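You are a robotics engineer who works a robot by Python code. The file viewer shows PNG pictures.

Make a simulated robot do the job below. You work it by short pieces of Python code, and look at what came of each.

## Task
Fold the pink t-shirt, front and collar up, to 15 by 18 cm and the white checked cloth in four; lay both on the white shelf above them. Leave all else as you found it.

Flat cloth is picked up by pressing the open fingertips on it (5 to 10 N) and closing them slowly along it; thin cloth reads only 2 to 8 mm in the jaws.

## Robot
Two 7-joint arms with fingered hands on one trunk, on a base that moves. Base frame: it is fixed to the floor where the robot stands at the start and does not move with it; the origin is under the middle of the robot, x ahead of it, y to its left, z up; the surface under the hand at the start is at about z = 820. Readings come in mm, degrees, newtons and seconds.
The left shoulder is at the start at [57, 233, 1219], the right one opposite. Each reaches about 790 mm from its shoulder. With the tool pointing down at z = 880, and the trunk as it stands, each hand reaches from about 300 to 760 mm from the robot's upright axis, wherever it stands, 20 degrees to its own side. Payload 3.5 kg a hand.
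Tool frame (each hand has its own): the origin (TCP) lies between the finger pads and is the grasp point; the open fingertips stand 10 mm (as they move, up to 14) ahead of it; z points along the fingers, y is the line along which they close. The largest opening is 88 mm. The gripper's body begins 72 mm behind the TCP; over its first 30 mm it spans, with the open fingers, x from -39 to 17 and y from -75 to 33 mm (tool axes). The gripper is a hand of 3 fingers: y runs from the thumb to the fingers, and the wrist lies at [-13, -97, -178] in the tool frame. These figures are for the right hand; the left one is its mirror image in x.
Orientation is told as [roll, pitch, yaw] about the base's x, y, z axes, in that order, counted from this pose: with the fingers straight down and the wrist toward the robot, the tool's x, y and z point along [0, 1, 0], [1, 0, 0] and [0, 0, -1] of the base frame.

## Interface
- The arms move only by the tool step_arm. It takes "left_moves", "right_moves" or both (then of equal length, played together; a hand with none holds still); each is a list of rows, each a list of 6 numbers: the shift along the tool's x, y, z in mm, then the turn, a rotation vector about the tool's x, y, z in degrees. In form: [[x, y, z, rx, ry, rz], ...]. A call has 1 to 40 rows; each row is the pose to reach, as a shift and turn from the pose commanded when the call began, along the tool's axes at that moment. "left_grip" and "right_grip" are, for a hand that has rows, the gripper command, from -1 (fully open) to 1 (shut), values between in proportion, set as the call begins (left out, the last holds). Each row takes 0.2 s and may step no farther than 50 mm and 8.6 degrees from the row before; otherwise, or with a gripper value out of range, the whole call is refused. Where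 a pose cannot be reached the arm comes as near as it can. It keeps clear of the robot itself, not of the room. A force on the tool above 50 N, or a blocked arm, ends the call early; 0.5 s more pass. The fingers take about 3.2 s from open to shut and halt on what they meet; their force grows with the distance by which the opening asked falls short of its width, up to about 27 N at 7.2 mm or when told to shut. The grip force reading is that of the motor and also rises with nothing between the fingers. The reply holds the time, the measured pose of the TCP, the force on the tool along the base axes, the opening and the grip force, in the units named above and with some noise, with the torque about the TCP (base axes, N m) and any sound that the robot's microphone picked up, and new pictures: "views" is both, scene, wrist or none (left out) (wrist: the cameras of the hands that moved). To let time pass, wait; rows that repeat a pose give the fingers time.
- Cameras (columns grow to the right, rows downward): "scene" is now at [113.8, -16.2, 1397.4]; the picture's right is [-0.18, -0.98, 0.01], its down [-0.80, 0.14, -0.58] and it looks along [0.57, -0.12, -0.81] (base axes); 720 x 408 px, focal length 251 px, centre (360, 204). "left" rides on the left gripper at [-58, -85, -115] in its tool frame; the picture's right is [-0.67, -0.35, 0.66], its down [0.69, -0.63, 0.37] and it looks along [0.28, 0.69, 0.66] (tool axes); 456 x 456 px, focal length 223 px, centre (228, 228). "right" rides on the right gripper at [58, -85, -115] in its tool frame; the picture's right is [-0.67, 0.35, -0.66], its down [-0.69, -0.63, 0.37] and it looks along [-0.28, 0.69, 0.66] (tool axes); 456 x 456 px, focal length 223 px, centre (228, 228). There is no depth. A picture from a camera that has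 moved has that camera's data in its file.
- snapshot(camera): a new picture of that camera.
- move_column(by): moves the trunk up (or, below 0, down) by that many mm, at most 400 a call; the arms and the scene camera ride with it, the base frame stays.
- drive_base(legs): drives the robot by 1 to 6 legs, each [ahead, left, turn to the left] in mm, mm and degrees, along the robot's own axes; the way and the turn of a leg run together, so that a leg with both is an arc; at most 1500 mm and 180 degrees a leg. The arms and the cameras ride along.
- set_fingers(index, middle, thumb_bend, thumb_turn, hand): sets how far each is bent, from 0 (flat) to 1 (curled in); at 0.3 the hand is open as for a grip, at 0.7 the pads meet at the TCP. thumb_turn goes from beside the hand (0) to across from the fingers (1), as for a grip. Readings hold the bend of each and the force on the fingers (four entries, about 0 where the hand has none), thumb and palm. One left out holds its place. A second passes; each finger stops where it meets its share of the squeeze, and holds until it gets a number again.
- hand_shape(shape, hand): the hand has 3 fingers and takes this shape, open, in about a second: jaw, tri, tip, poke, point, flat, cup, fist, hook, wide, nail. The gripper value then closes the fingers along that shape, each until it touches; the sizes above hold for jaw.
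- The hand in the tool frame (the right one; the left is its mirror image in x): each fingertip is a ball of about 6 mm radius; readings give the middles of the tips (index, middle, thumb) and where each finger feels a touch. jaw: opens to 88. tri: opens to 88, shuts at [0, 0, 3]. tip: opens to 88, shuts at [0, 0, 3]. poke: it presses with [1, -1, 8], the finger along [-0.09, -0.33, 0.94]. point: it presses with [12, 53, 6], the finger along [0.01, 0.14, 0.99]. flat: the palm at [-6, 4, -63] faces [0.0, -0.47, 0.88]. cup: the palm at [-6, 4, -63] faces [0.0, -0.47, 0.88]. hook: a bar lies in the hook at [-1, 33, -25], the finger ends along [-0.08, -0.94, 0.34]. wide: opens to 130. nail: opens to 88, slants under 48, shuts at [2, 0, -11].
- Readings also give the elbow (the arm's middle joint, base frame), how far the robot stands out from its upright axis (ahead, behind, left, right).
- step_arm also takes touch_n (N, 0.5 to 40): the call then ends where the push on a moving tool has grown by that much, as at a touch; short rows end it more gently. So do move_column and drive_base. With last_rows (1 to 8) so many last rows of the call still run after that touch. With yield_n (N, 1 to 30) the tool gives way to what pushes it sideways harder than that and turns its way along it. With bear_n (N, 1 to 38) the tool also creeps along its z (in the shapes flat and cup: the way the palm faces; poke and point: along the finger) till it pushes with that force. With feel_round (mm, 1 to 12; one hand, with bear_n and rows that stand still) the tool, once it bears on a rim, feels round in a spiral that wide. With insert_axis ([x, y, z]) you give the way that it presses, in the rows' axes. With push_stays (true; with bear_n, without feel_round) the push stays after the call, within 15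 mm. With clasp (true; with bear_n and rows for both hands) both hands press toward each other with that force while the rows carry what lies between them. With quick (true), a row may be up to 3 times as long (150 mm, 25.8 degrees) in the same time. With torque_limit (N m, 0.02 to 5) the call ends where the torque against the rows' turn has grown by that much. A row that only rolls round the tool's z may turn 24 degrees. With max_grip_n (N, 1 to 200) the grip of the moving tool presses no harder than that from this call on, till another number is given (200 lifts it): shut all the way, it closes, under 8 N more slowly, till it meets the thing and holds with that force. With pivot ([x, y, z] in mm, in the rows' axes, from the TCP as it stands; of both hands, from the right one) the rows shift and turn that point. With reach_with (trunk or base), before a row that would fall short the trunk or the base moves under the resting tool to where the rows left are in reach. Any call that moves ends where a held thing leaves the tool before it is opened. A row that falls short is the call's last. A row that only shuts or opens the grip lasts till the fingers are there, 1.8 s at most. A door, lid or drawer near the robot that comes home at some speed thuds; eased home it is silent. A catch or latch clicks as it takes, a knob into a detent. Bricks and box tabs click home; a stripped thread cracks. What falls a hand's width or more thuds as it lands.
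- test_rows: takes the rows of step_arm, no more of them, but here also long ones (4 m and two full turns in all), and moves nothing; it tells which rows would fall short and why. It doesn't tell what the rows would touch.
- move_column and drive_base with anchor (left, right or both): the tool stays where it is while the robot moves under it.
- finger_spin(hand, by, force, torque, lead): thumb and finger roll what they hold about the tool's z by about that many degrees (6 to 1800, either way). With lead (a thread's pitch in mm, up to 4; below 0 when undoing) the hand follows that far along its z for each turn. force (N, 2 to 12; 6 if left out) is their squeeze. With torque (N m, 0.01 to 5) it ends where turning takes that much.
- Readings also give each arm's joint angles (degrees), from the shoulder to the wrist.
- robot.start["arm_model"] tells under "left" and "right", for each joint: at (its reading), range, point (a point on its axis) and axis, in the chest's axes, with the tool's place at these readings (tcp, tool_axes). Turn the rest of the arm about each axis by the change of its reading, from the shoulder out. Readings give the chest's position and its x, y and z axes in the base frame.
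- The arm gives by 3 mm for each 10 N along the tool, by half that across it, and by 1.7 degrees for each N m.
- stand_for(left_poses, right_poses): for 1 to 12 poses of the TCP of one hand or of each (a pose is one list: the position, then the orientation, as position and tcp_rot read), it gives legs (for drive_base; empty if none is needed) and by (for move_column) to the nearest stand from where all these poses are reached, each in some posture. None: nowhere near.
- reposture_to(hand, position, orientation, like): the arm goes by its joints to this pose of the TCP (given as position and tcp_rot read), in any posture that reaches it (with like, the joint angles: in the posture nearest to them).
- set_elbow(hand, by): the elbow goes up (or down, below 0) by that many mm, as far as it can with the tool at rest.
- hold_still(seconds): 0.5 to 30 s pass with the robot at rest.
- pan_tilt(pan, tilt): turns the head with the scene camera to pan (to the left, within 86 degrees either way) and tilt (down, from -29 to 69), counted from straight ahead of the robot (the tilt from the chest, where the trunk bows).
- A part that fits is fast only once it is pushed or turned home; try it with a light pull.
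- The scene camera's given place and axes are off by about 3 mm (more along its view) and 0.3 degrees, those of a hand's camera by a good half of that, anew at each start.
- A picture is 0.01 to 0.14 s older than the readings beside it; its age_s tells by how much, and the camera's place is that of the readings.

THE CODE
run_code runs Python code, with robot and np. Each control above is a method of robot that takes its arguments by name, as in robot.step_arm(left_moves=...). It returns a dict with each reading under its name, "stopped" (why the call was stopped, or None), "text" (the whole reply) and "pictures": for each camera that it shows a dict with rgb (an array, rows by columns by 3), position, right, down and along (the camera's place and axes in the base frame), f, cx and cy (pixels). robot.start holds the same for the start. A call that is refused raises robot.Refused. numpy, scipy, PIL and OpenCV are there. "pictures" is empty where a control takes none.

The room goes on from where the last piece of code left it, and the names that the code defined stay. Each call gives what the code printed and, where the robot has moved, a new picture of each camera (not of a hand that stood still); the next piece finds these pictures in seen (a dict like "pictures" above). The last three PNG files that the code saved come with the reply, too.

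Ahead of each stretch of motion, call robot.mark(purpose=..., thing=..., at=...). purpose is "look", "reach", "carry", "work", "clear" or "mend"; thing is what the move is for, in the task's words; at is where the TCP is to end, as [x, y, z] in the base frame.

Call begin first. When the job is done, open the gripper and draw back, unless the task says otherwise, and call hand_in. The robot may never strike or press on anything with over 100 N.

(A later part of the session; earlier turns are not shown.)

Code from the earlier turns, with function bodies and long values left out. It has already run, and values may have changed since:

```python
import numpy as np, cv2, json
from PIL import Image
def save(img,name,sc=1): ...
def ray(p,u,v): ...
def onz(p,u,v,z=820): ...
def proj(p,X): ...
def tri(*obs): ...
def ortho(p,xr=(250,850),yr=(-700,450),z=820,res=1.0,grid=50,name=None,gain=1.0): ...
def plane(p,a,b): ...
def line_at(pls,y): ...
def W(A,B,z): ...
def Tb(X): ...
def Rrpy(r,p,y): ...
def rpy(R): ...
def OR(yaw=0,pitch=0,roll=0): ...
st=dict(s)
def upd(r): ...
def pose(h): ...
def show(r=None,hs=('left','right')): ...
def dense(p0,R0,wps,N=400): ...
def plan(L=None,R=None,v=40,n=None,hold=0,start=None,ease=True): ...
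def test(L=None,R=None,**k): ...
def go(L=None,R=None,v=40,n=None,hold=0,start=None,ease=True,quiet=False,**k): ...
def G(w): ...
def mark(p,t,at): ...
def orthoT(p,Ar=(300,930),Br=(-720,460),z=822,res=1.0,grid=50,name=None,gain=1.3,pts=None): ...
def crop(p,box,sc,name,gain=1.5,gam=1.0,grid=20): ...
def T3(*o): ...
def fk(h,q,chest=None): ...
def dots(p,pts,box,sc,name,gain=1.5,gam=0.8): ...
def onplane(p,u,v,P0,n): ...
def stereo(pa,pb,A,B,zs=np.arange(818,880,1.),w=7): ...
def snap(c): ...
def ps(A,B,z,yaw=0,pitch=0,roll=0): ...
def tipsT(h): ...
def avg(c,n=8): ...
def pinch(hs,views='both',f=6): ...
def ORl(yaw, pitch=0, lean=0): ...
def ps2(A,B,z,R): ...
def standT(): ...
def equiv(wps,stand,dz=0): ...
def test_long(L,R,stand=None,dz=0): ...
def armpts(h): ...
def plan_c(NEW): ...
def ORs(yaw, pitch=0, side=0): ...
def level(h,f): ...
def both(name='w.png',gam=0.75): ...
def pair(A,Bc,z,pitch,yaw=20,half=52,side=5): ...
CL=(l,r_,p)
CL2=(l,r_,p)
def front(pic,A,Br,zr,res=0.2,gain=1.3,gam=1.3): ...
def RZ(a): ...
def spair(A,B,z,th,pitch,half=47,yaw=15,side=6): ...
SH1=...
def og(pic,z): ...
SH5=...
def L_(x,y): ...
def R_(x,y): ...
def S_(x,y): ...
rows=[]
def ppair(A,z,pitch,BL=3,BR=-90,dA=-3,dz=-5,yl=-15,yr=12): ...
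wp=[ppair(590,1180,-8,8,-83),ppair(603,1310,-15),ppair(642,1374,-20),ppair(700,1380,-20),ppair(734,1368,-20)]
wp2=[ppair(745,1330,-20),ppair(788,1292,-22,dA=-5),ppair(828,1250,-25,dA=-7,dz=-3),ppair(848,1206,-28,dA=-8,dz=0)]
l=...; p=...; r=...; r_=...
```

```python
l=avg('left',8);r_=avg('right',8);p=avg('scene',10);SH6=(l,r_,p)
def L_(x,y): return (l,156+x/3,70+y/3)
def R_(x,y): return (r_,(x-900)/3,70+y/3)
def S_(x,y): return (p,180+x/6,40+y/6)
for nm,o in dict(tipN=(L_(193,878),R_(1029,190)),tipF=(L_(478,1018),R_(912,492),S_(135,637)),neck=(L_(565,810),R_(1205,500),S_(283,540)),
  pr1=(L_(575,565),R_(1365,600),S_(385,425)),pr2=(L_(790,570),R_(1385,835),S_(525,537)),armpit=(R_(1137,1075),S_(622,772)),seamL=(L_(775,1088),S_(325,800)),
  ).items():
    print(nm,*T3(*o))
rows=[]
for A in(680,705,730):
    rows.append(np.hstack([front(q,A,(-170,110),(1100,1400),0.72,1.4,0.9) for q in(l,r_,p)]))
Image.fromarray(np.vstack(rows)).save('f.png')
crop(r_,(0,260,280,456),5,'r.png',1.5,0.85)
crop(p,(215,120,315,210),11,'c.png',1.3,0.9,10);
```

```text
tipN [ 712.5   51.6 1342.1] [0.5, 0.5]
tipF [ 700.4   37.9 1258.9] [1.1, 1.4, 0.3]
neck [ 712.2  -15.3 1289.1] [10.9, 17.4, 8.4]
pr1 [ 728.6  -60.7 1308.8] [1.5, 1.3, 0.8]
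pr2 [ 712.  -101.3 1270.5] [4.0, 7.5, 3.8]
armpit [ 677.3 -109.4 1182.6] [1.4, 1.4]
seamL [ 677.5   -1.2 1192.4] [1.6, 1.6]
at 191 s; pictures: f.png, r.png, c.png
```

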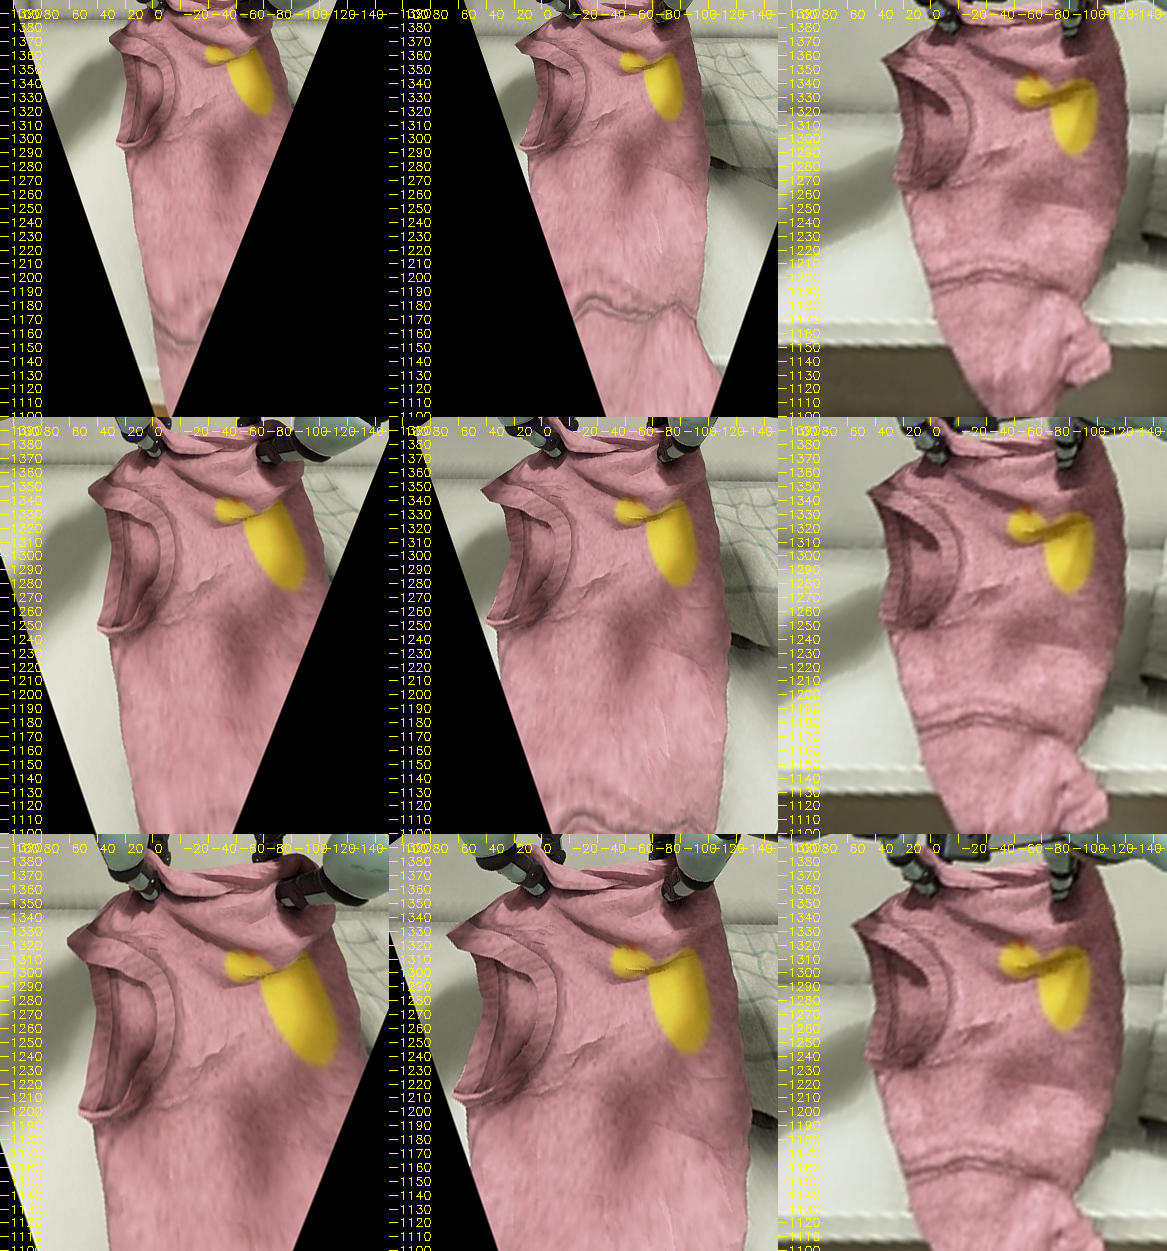

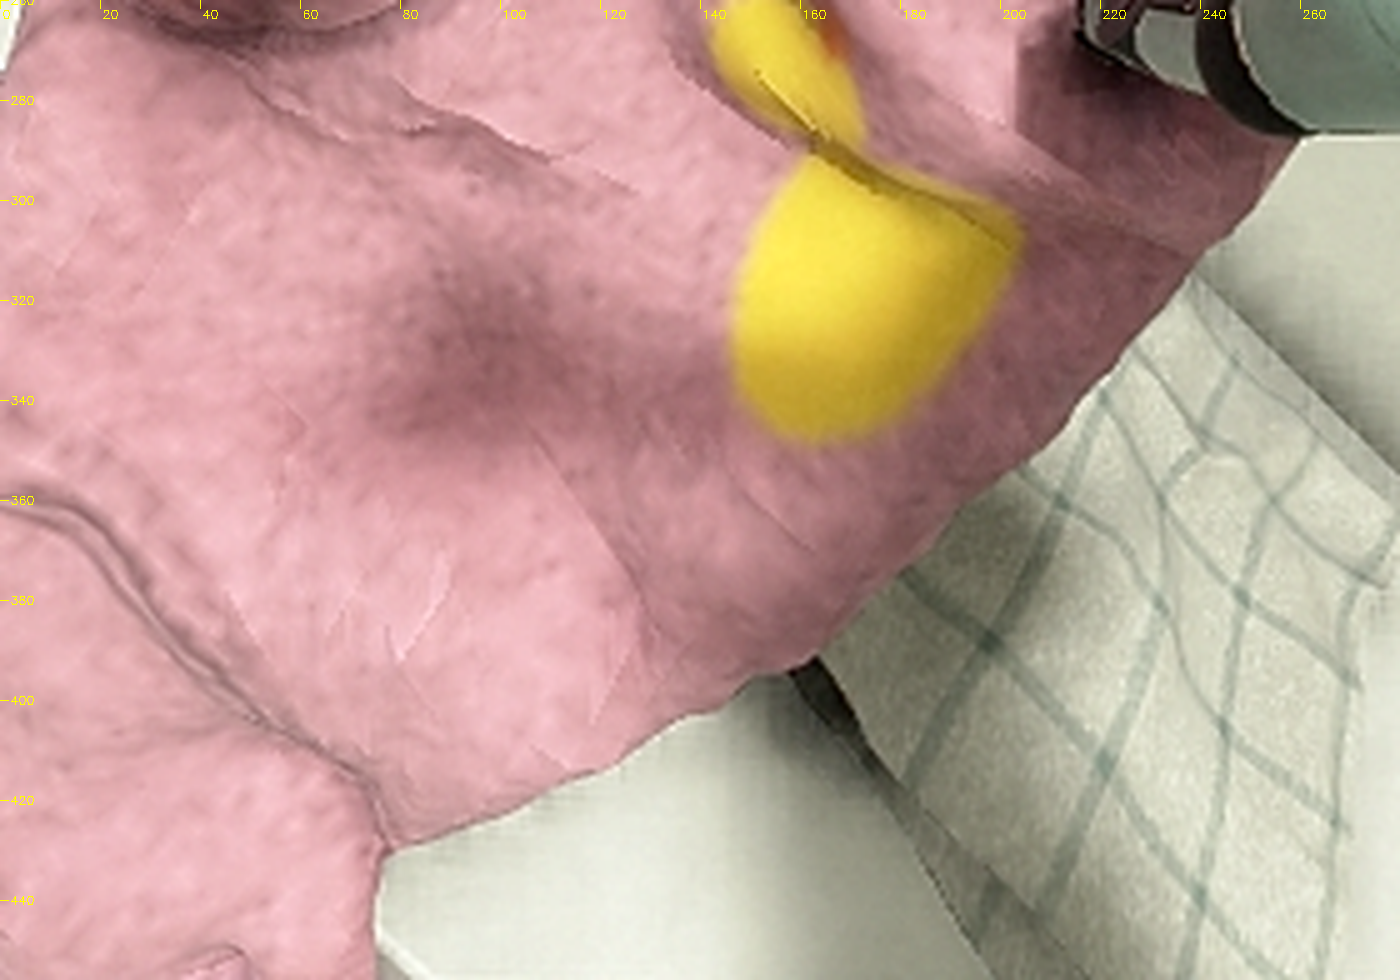

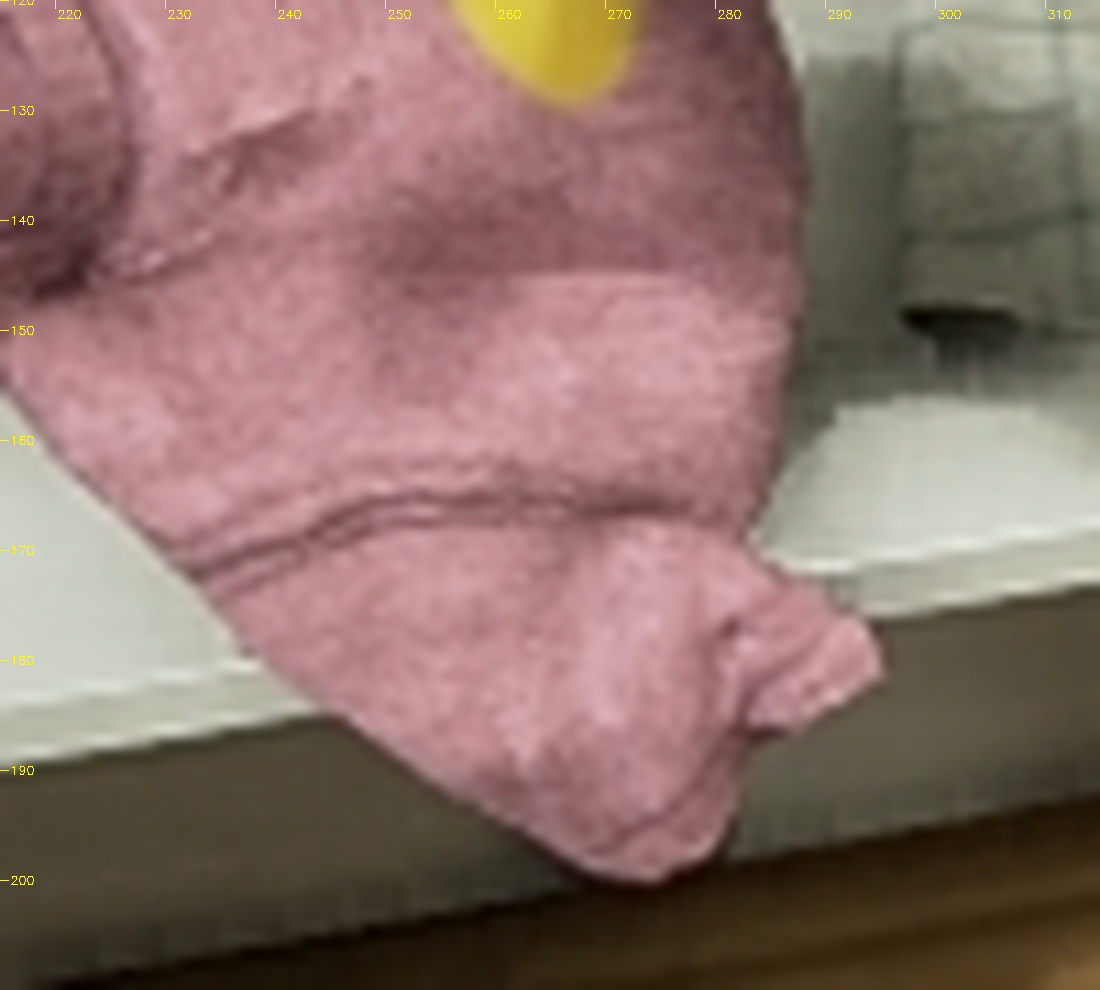

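```python
up=[ppair(752,1425,-28),ppair(788,1460,-36),ppair(818,1462,-40)]
back=[ppair(812,1435,-39),ppair(780,1402,-32),ppair(738,1362,-24),ppair(698,1328,-16)]
fw=[ppair(750,1318,-18),ppair(798,1288,-22,dA=-5),ppair(826,1245,-25,dA=-7,dz=-3),ppair(838,1208,-27,dA=-8,dz=0)]
r=test([w[0] for w in up+back+fw],[w[1] for w in up+back+fw],v=32)
```

```text
every row is in reach
left fingertips at the last pose, as now bent (base frame): [[838.0, -101.0, 1208.0], [842.0, -90.0, 1208.0], [829.0, -94.0, 1203.0]]
right fingertips at the last pose, as now bent (base frame): [[821.0, -181.0, 1209.0], [823.0, -193.0, 1208.0], [808.0, -186.0, 1206.0]]
at 191 s; pictures: scene
```

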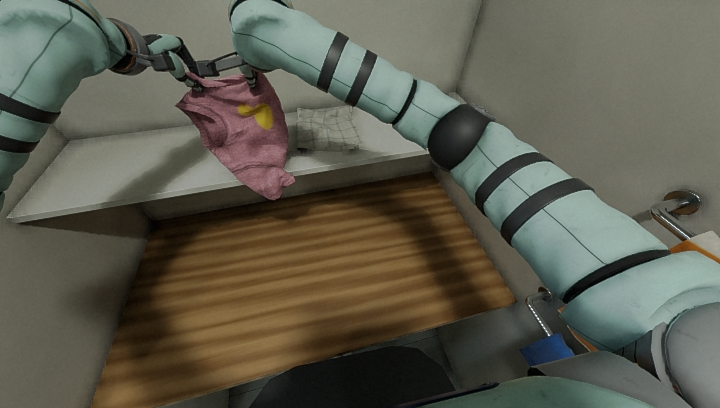

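```python
pics={k:v for k,v in globals().items() if isinstance(v,dict) and 'rgb' in v and 'along' in v}
for nm,t in dict(CL=CL,CL2=CL2,SH1=SH1,SH5=SH5,SH6=SH6).items():
    for i,q in enumerate(t): pics[nm+str(i)]=q
def uvp(q,X):
    d=W(*X)-np.array(q['position']);zz=d@np.array(q['along'])
    return (q['cx']+q['f']*(d@np.array(q['right']))/zz,q['cy']+q['f']*(d@np.array(q['down']))/zz,zz)
hit=[]
for k,q in pics.items():
    n=[]
    for B in(-300,-50,200):
      for z in(1520,1600,1700):
        u,v,zz=uvp(q,(925,B,z))
        if zz>0 and 0<u<q['rgb'].shape[1] and 0<v<q['rgb'].shape[0]: n.append((B,z,int(u),int(v)))
    if n: hit.append(k);print(k,n)
```

```text
R2 [(200, 1520, 443, 103)]
R3 [(-50, 1520, 395, 79), (-50, 1600, 414, 59), (-50, 1700, 437, 36), (200, 1520, 322, 32), (200, 1600, 340, 14)]
R4 [(-50, 1520, 392, 127), (-50, 1600, 407, 110), (-50, 1700, 424, 89), (200, 1520, 315, 104), (200, 1600, 329, 90), (200, 1700, 346, 73)]
R10 [(-50, 1520, 411, 104), (-50, 1600, 429, 85), (-50, 1700, 451, 61), (200, 1520, 331, 93), (200, 1600, 346, 78), (200, 1700, 365, 59)]
L18 [(-300, 1520, 32, 167), (-300, 1600, 10, 154)]
R24 [(200, 1520, 452, 131)]
l [(-50, 1520, 136, 98), (-50, 1600, 74, 34)]
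r_ [(-50, 1520, 327, 90), (-50, 1600, 390, 26)]
CL1 [(-300, 1520, 434, 37)]
SH60 [(-50, 1520, 136, 98), (-50, 1600, 74, 34)]
SH61 [(-50, 1520, 327, 90), (-50, 1600, 390, 26)]
at 191 s; pictures: none, as the robot has not moved
```

```python
mark('mend','pink t-shirt',W(812,-45,1460))
r=go([w[0] for w in up],[w[1] for w in up],v=22,views='none')
l=avg('left',4);r_=avg('right',4);p=avg('scene',6);SH7=(l,r_,p)
Image.fromarray(np.hstack([crop(l,(156,70,456,456),3,None,1.3,0.9),crop(r_,(0,70,300,456),3,None,1.3,0.9)])).save('w.png')
crop(p,(180,0,380,180),6,'c.png',1.2,0.9,10);
rows=[np.hstack([front(q,A,(-170,110),(1170,1480),0.6,1.4,0.9) for q in(l,r_,p)]) for A in(795,820)]
Image.fromarray(np.vstack(rows)).save('f.png')
```

```text
t 192.9 stopped: None
left T [ 818.1    3.7 1462.5] rpy [ -7.8 -41.5  -9.7] F [-0.9, -1.2, -0.2] w 0.0 gf 26.8 ff [0.0, 0.0, 0.0, 0.1, 0.0, 0.0] elb [ 446.9  209.8 1365. ] q [ 71.  47. -26.  81.  58. -64.  50.]
right T [ 804.5  -89.7 1447.8] rpy [  7.7 -41.2   6.8] F [-1.0, 0.6, -1.8] w 12.0 gf 27.8 ff [0.0, 0.0, 0.0, 0.0, 0.0, 0.1] elb [ 438.1 -350.  1416. ] q [ 94.  11. -46.  54.  38. -62.  73.]
at 193 s; pictures: scene, right, left, w.png, c.png, f.png
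```

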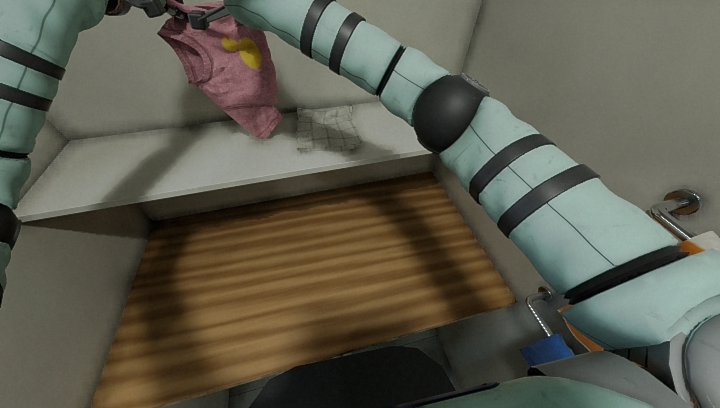

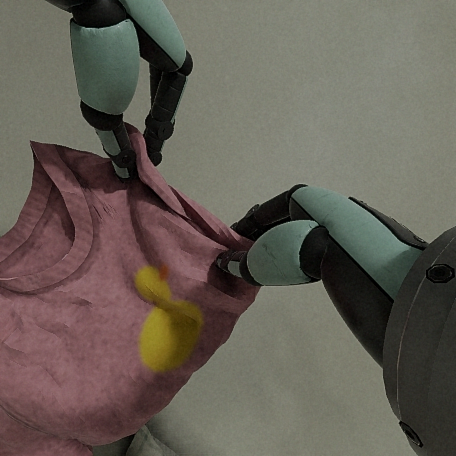

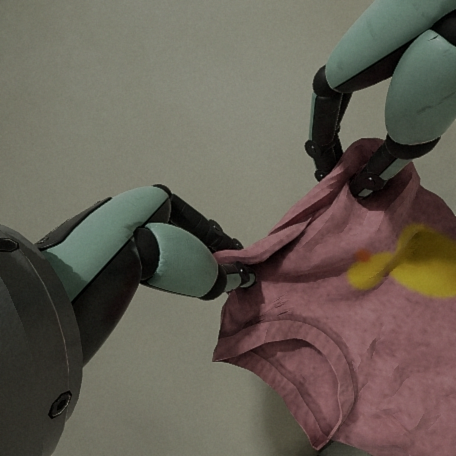

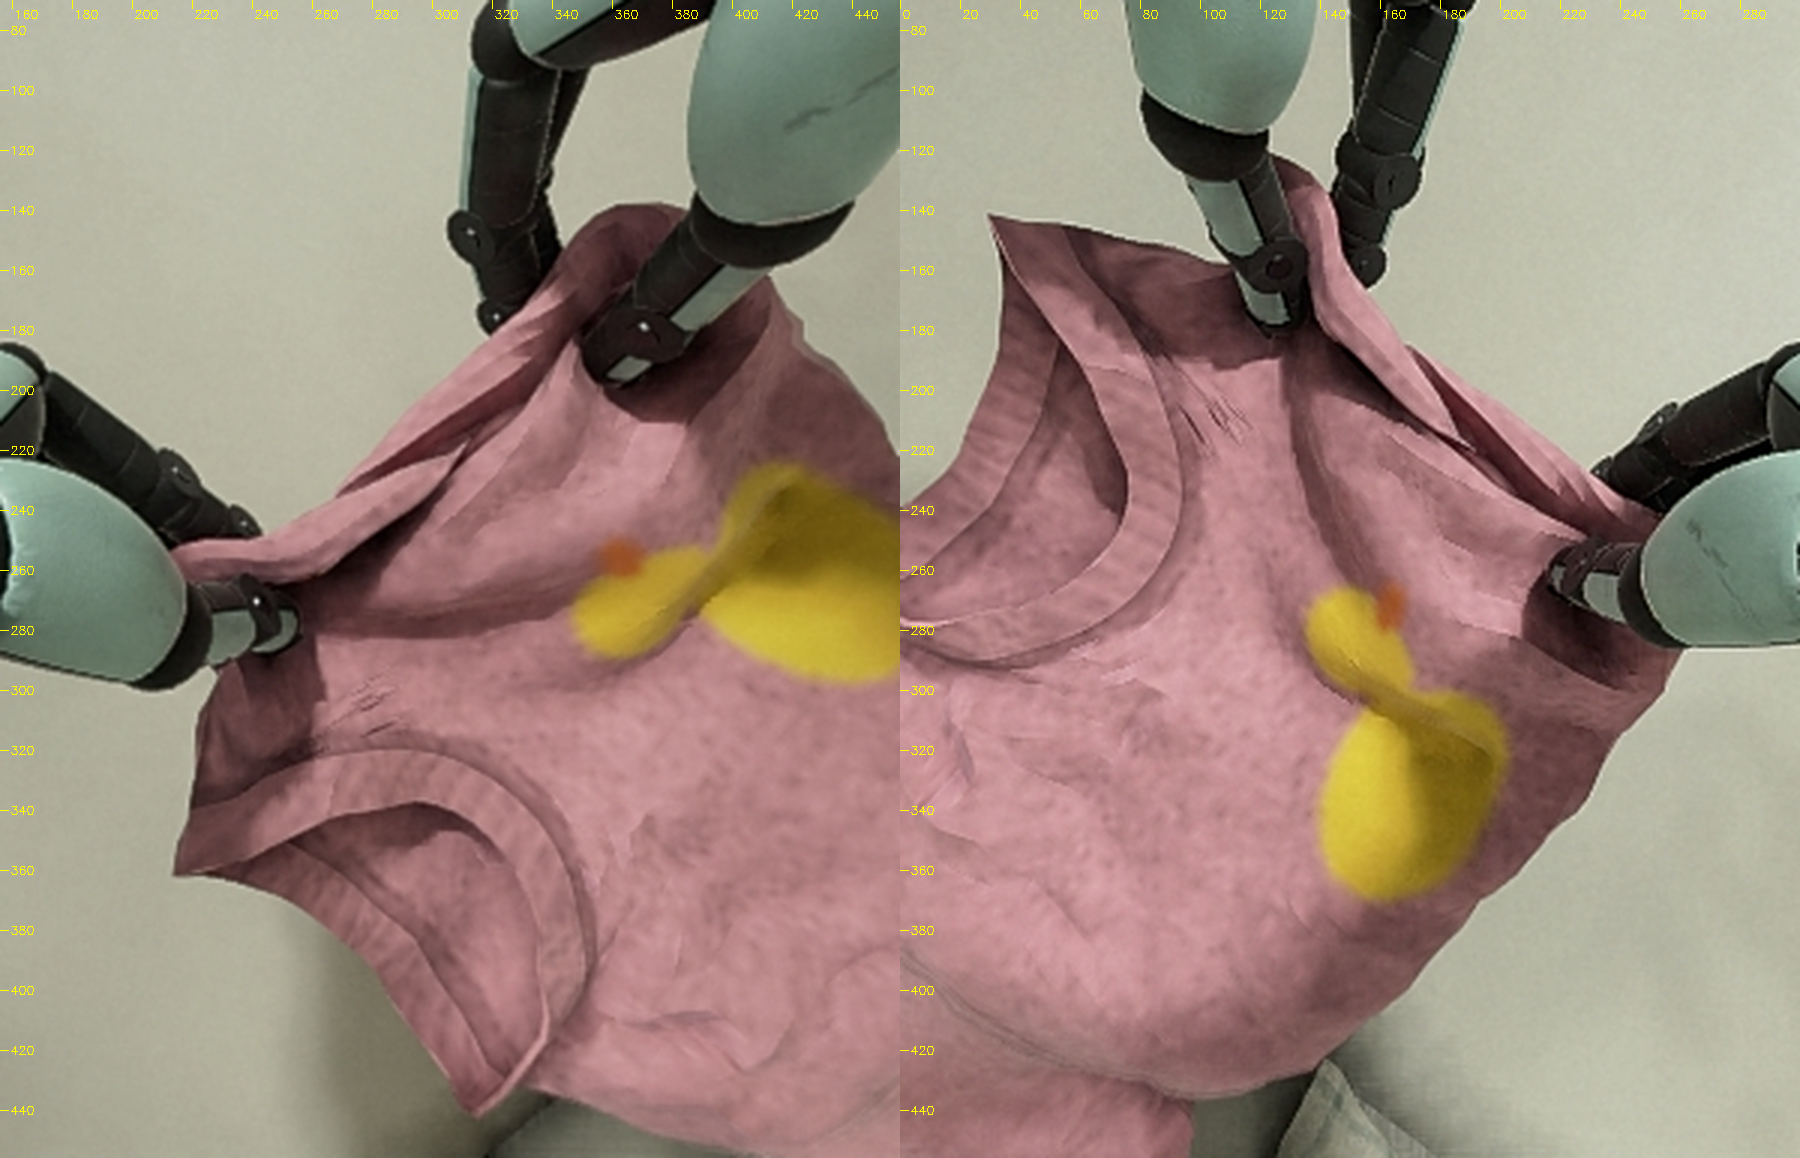

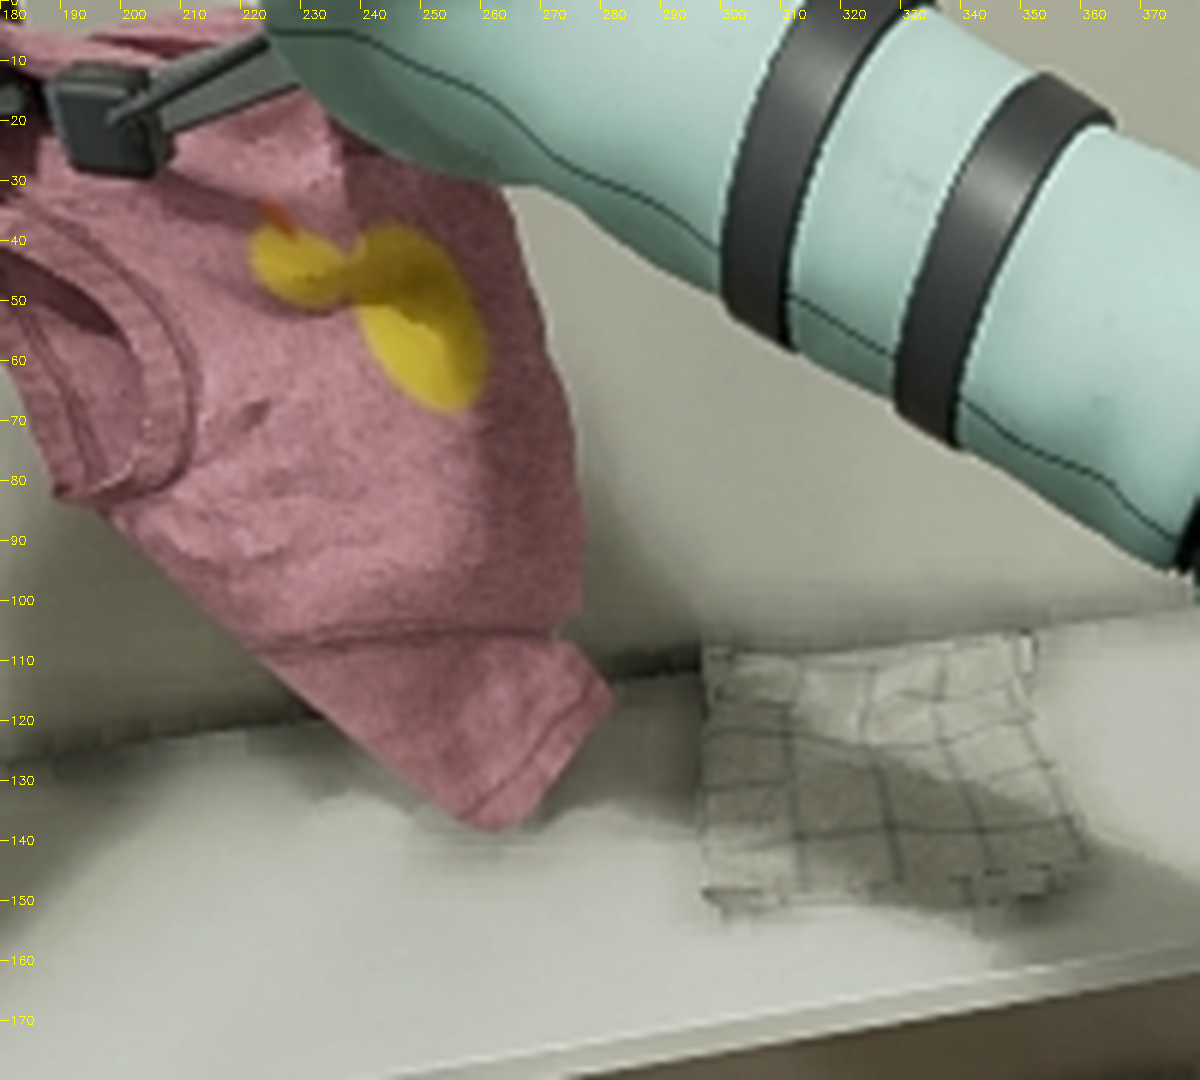

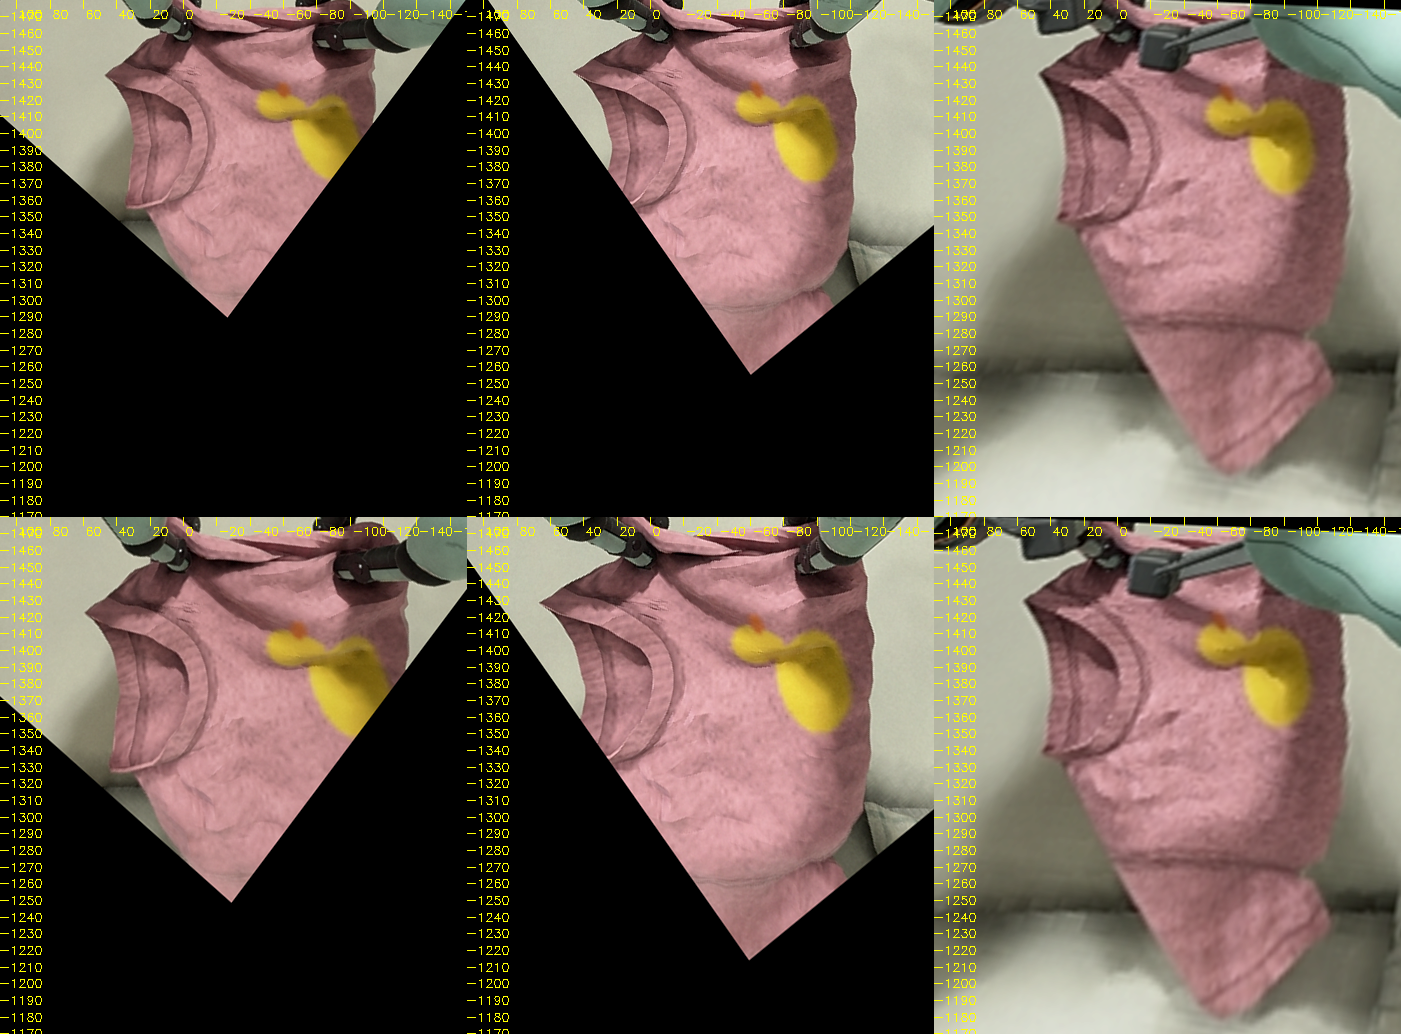

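```python
def pp(A,z,pitch,**k): return ppair(A,z,pitch,BL=8,BR=-85,**k)
back=[ppair(792,1430,-35,BL=5,BR=-88),pp(756,1376,-26),pp(730,1350,-21),pp(704,1328,-16)]
fw=[pp(752,1316,-18),pp(800,1286,-22,dA=-5),pp(830,1243,-25,dA=-7,dz=-3),pp(844,1208,-28,dA=-8,dz=0)]
r=test([w[0] for w in back+fw],[w[1] for w in back+fw],v=20)
if 'every row' in r['text']:
    mark('work','pink t-shirt',W(697,-38,1325))
    r=go([w[0] for w in back],[w[1] for w in back],v=16,views='none')
    l=avg('left',4);r_=avg('right',4);p=avg('scene',6);SH8=(l,r_,p)
    Image.fromarray(np.hstack([crop(l,(156,70,456,456),3,None,1.3,0.9),crop(r_,(0,70,300,456),3,None,1.3,0.9)])).save('w.png')
    crop(p,(170,60,340,210),7,'c.png',1.2,0.9,10);
```

```text
every row is in reach
left fingertips at the last pose, as now bent (base frame): [[843.0, -98.0, 1207.0], [847.0, -86.0, 1208.0], [834.0, -90.0, 1203.0]]
right fingertips at the last pose, as now bent (base frame): [[827.0, -176.0, 1210.0], [829.0, -188.0, 1209.0], [813.0, -181.0, 1206.0]]
t 199.0 stopped: None
left T [ 703.5    8.1 1328. ] rpy [ -6.1 -17.2 -13.4] F [0.0, 0.4, 0.3] w 0.0 gf 27.5 ff [0.0, 0.0, 0.1, 0.0, 0.0, 0.0] elb [ 405.8  268.4 1336. ] q [ 59.  57. -30. 105.  79. -87.  67.]
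right T [ 686.2  -86.2 1318.8] rpy [  6.3 -17.5  10.2] F [0.0, 2.4, -1.4] w 12.0 gf 26.9 ff [0.0, 0.1, 0.0, 0.0, 0.0, 0.0] elb [ 439.5 -388.1 1349. ] q [ 81.  14. -47.  82.  61. -95.  87.]
at 199 s; pictures: scene, right, left, w.png, c.png
```

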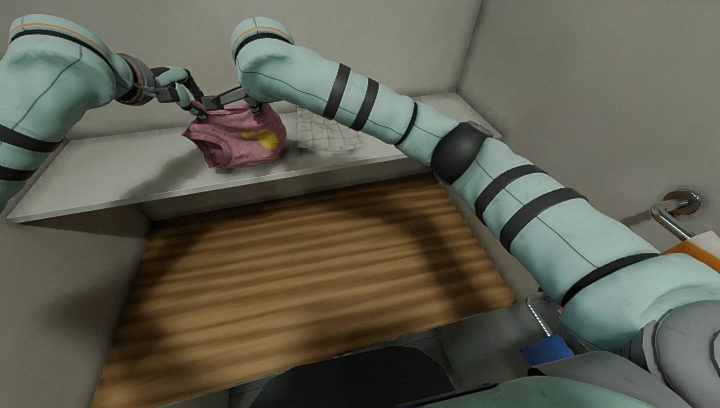

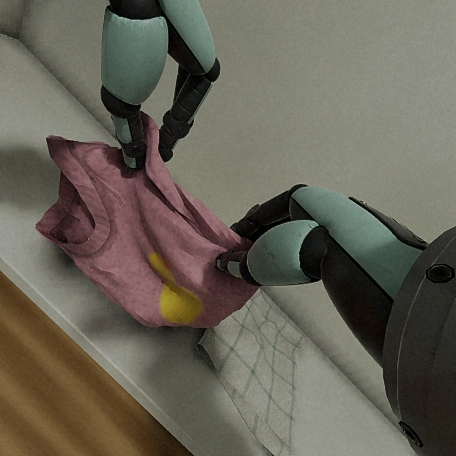

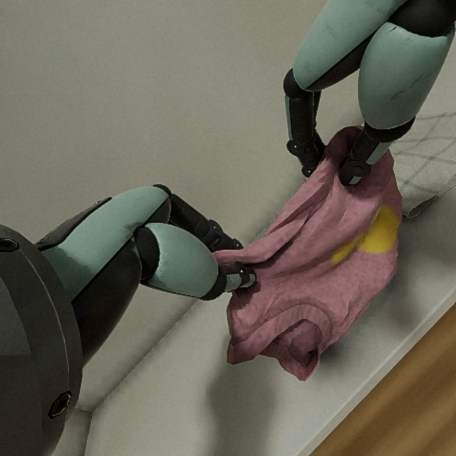

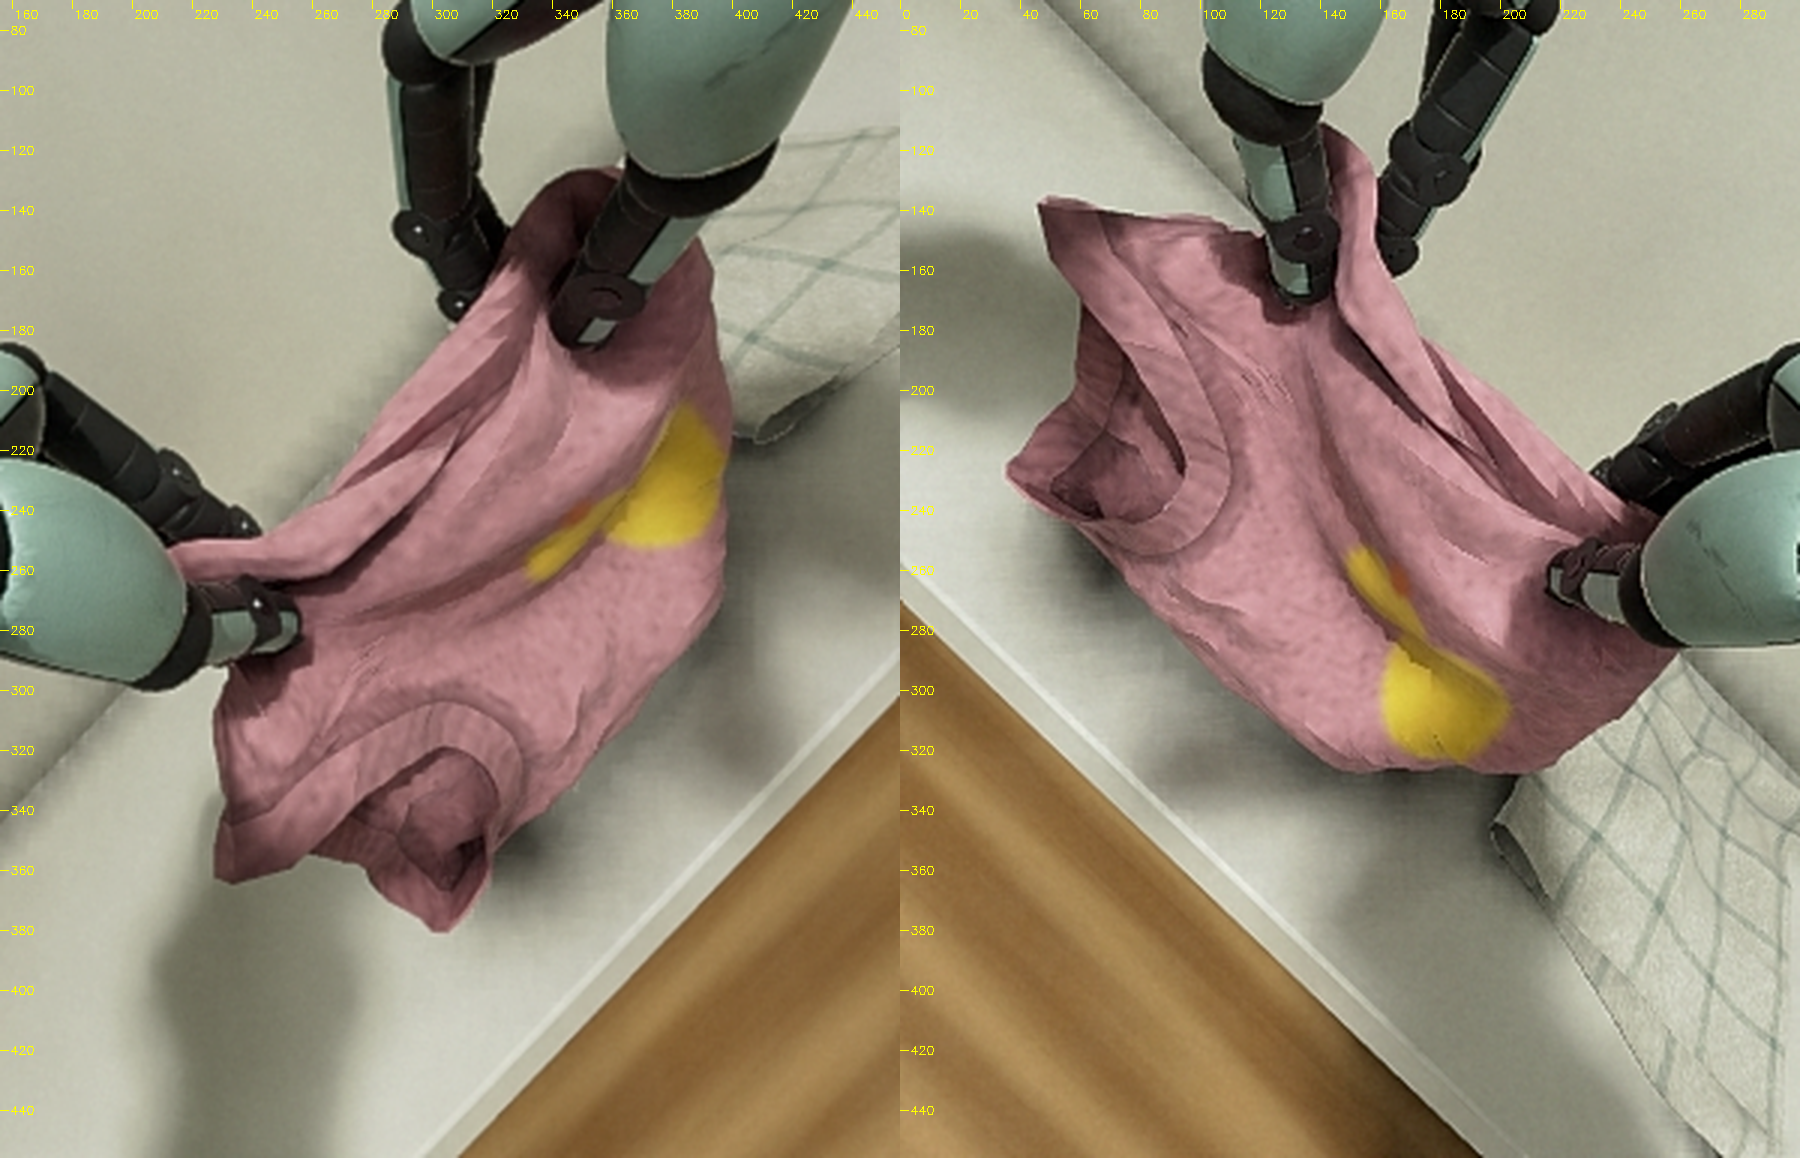

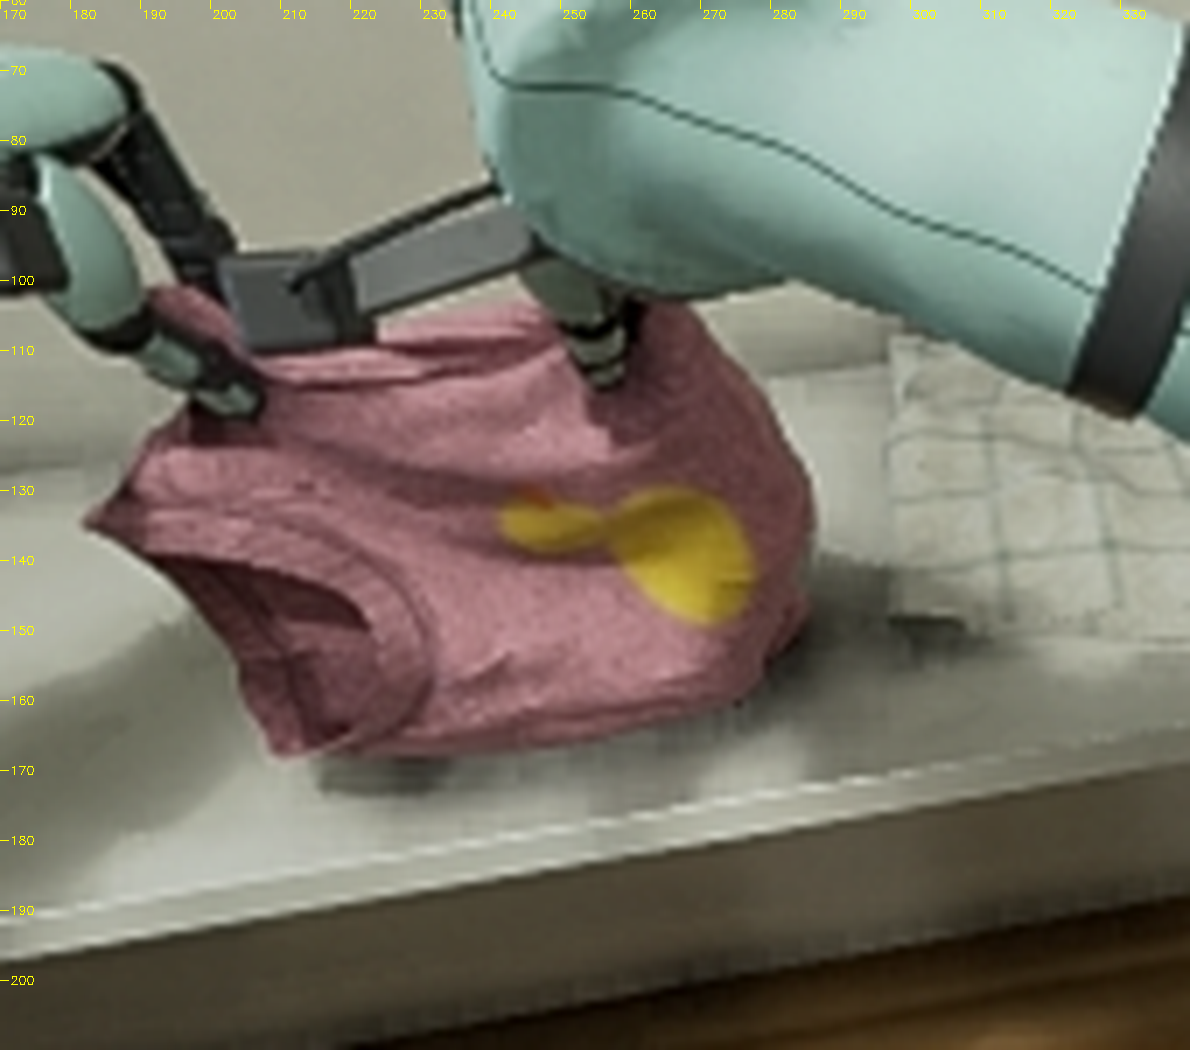

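```python
def S_(x,y): return (p,170+x/7,60+y/7)
for nm,o in dict(tipN=(L_(222,880),R_(1040,201),S_(85,521)),tipF=(L_(442,931),R_(1005,470),S_(285,755))).items(): print(nm,*T3(*o))
for z in(1185,1200,1215):
    print(z,'S',[np.round(Tb(onz(*S_(x,y),z)))[:2].tolist() for x,y in[(400,757),(550,740),(730,705),(780,655),(812,610)]])
    print(z,'L',[np.round(Tb(onz(*L_(x,y),z)))[:2].tolist() for x,y in[(520,835),(600,755),(700,630),(725,570)]])
    print(z,'R',[np.round(Tb(onz(*R_(x,y),z)))[:2].tolist() for x,y in[(1120,575),(1230,690),(1330,765),(1540,772)]])
a=[orthoT(q,(640,900),(-170,90),z=1200,res=0.45,gain=1.3,grid=20) for q in(l,r_,p)]
Image.fromarray(np.hstack(a)).save('o.png')
```

```text
tipN [ 676.2   50.9 1304.8] [1.3, 0.6, 0.7]
tipF [ 688.7   43.3 1210.3] [1.0, 1.7, 2.0]
1185 S [[711.0, 18.0], [707.0, -31.0], [711.0, -91.0], [735.0, -109.0], [758.0, -122.0]]
1185 L [[704.0, 11.0], [702.0, -26.0], [706.0, -78.0], [713.0, -101.0]]
1185 R [[707.0, 9.0], [705.0, -44.0], [710.0, -87.0], [774.0, -159.0]]
1200 S [[691.0, 11.0], [688.0, -36.0], [691.0, -94.0], [714.0, -111.0], [737.0, -124.0]]
1200 L [[696.0, 10.0], [695.0, -25.0], [698.0, -74.0], [705.0, -95.0]]
1200 R [[698.0, 4.0], [695.0, -46.0], [700.0, -85.0], [760.0, -153.0]]
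1215 S [[672.0, 4.0], [668.0, -41.0], [672.0, -97.0], [694.0, -114.0], [716.0, -125.0]]
1215 L [[688.0, 8.0], [687.0, -24.0], [690.0, -69.0], [696.0, -89.0]]
1215 R [[688.0, -1.0], [686.0, -47.0], [691.0, -84.0], [746.0, -146.0]]
at 199 s; pictures: o.png
```

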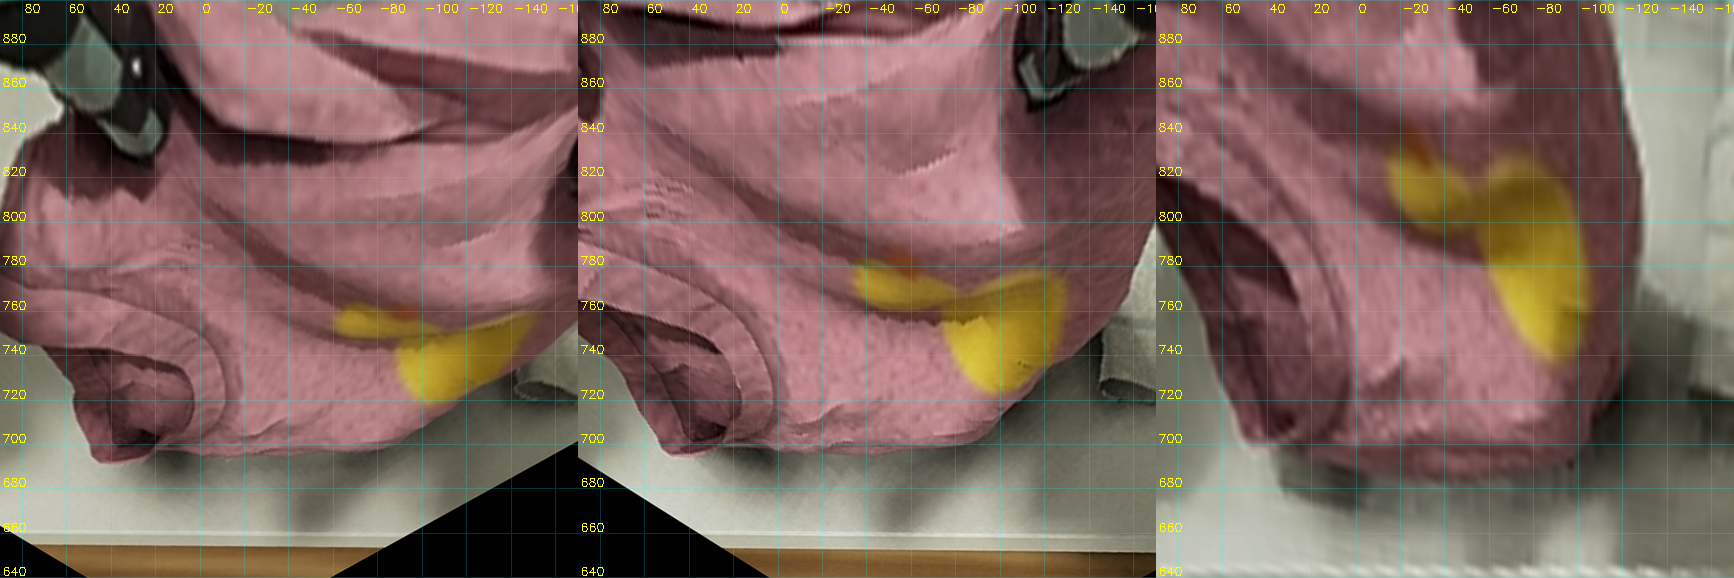

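```python
fw=[pp(752,1314,-18),pp(798,1284,-21,dA=-5),pp(828,1243,-23,dA=-7,dz=-3),pp(840,1210,-24,dA=-8,dz=0)]
r=test([w[0] for w in fw],[w[1] for w in fw],v=16)
if 'every row' in r['text']:
    mark('work','pink t-shirt',W(830,-38,1208))
    r=go([w[0] for w in fw],[w[1] for w in fw],v=16,views='none')
    for h in('left','right'): print(h,st[h+'_fingertips'],tipsT(h))
    l=avg('left',4);r_=avg('right',4);p=avg('scene',6);SH9=(l,r_,p)
    Image.fromarray(np.hstack([crop(l,(156,70,456,456),3,None,1.3,0.9),crop(r_,(0,70,300,456),3,None,1.3,0.9)])).save('w.png')
    crop(p,(170,60,340,210),7,'c.png',1.2,0.9,10);
    orthoT(p,(640,940),(-200,120),z=1200,res=0.36,gain=1.3,grid=20,name='o.png')
```

```text
every row is in reach
left fingertips at the last pose, as now bent (base frame): [[840.0, -97.0, 1210.0], [844.0, -85.0, 1210.0], [830.0, -89.0, 1205.0]]
right fingertips at the last pose, as now bent (base frame): [[823.0, -175.0, 1210.0], [825.0, -187.0, 1209.0], [809.0, -180.0, 1207.0]]
t 202.3 stopped: None
left T [ 840.5    7.8 1210.8] rpy [ -6.5 -25.3 -12.1] F [-1.5, -2.4, 1.8] w 0.0 gf 27.6 ff [0.0, 0.1, 0.0, 0.0, 0.0, 0.0] elb [ 431.2  196.9 1275. ] q [ 56.  39. -33.  70.  55. -50.  39.]
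right T [ 819.1  -86.3 1203.5] rpy [  6.3 -24.8   9.2] F [0.1, 1.6, -0.2] w 12.0 gf 26.8 ff [0.0, 0.0, 0.1, 0.0, 0.1, 0.0] elb [ 425.6 -311.1 1334. ] q [ 82.  -0. -54.  33.  38. -44.  63.]
left [[-6.2, 5.4, 5.4], [6.7, 6.2, 3.6], [-0.9, -6.7, 3.2]] [[ 845.8   -0.3 1208.9]
 [ 849.1   12.3 1209.5]
 [ 835.6    7.5 1205.2]]
right [[3.5, 22.0, 2.4], [-8.9, 21.9, 3.7], [-0.4, 7.8, -1.5]] [[ 839.   -79.3 1210.9]
 [ 842.   -91.2 1208.5]
 [ 825.5  -85.9 1208.1]]
at 202 s; pictures: scene, right, left, w.png, c.png, o.png
```

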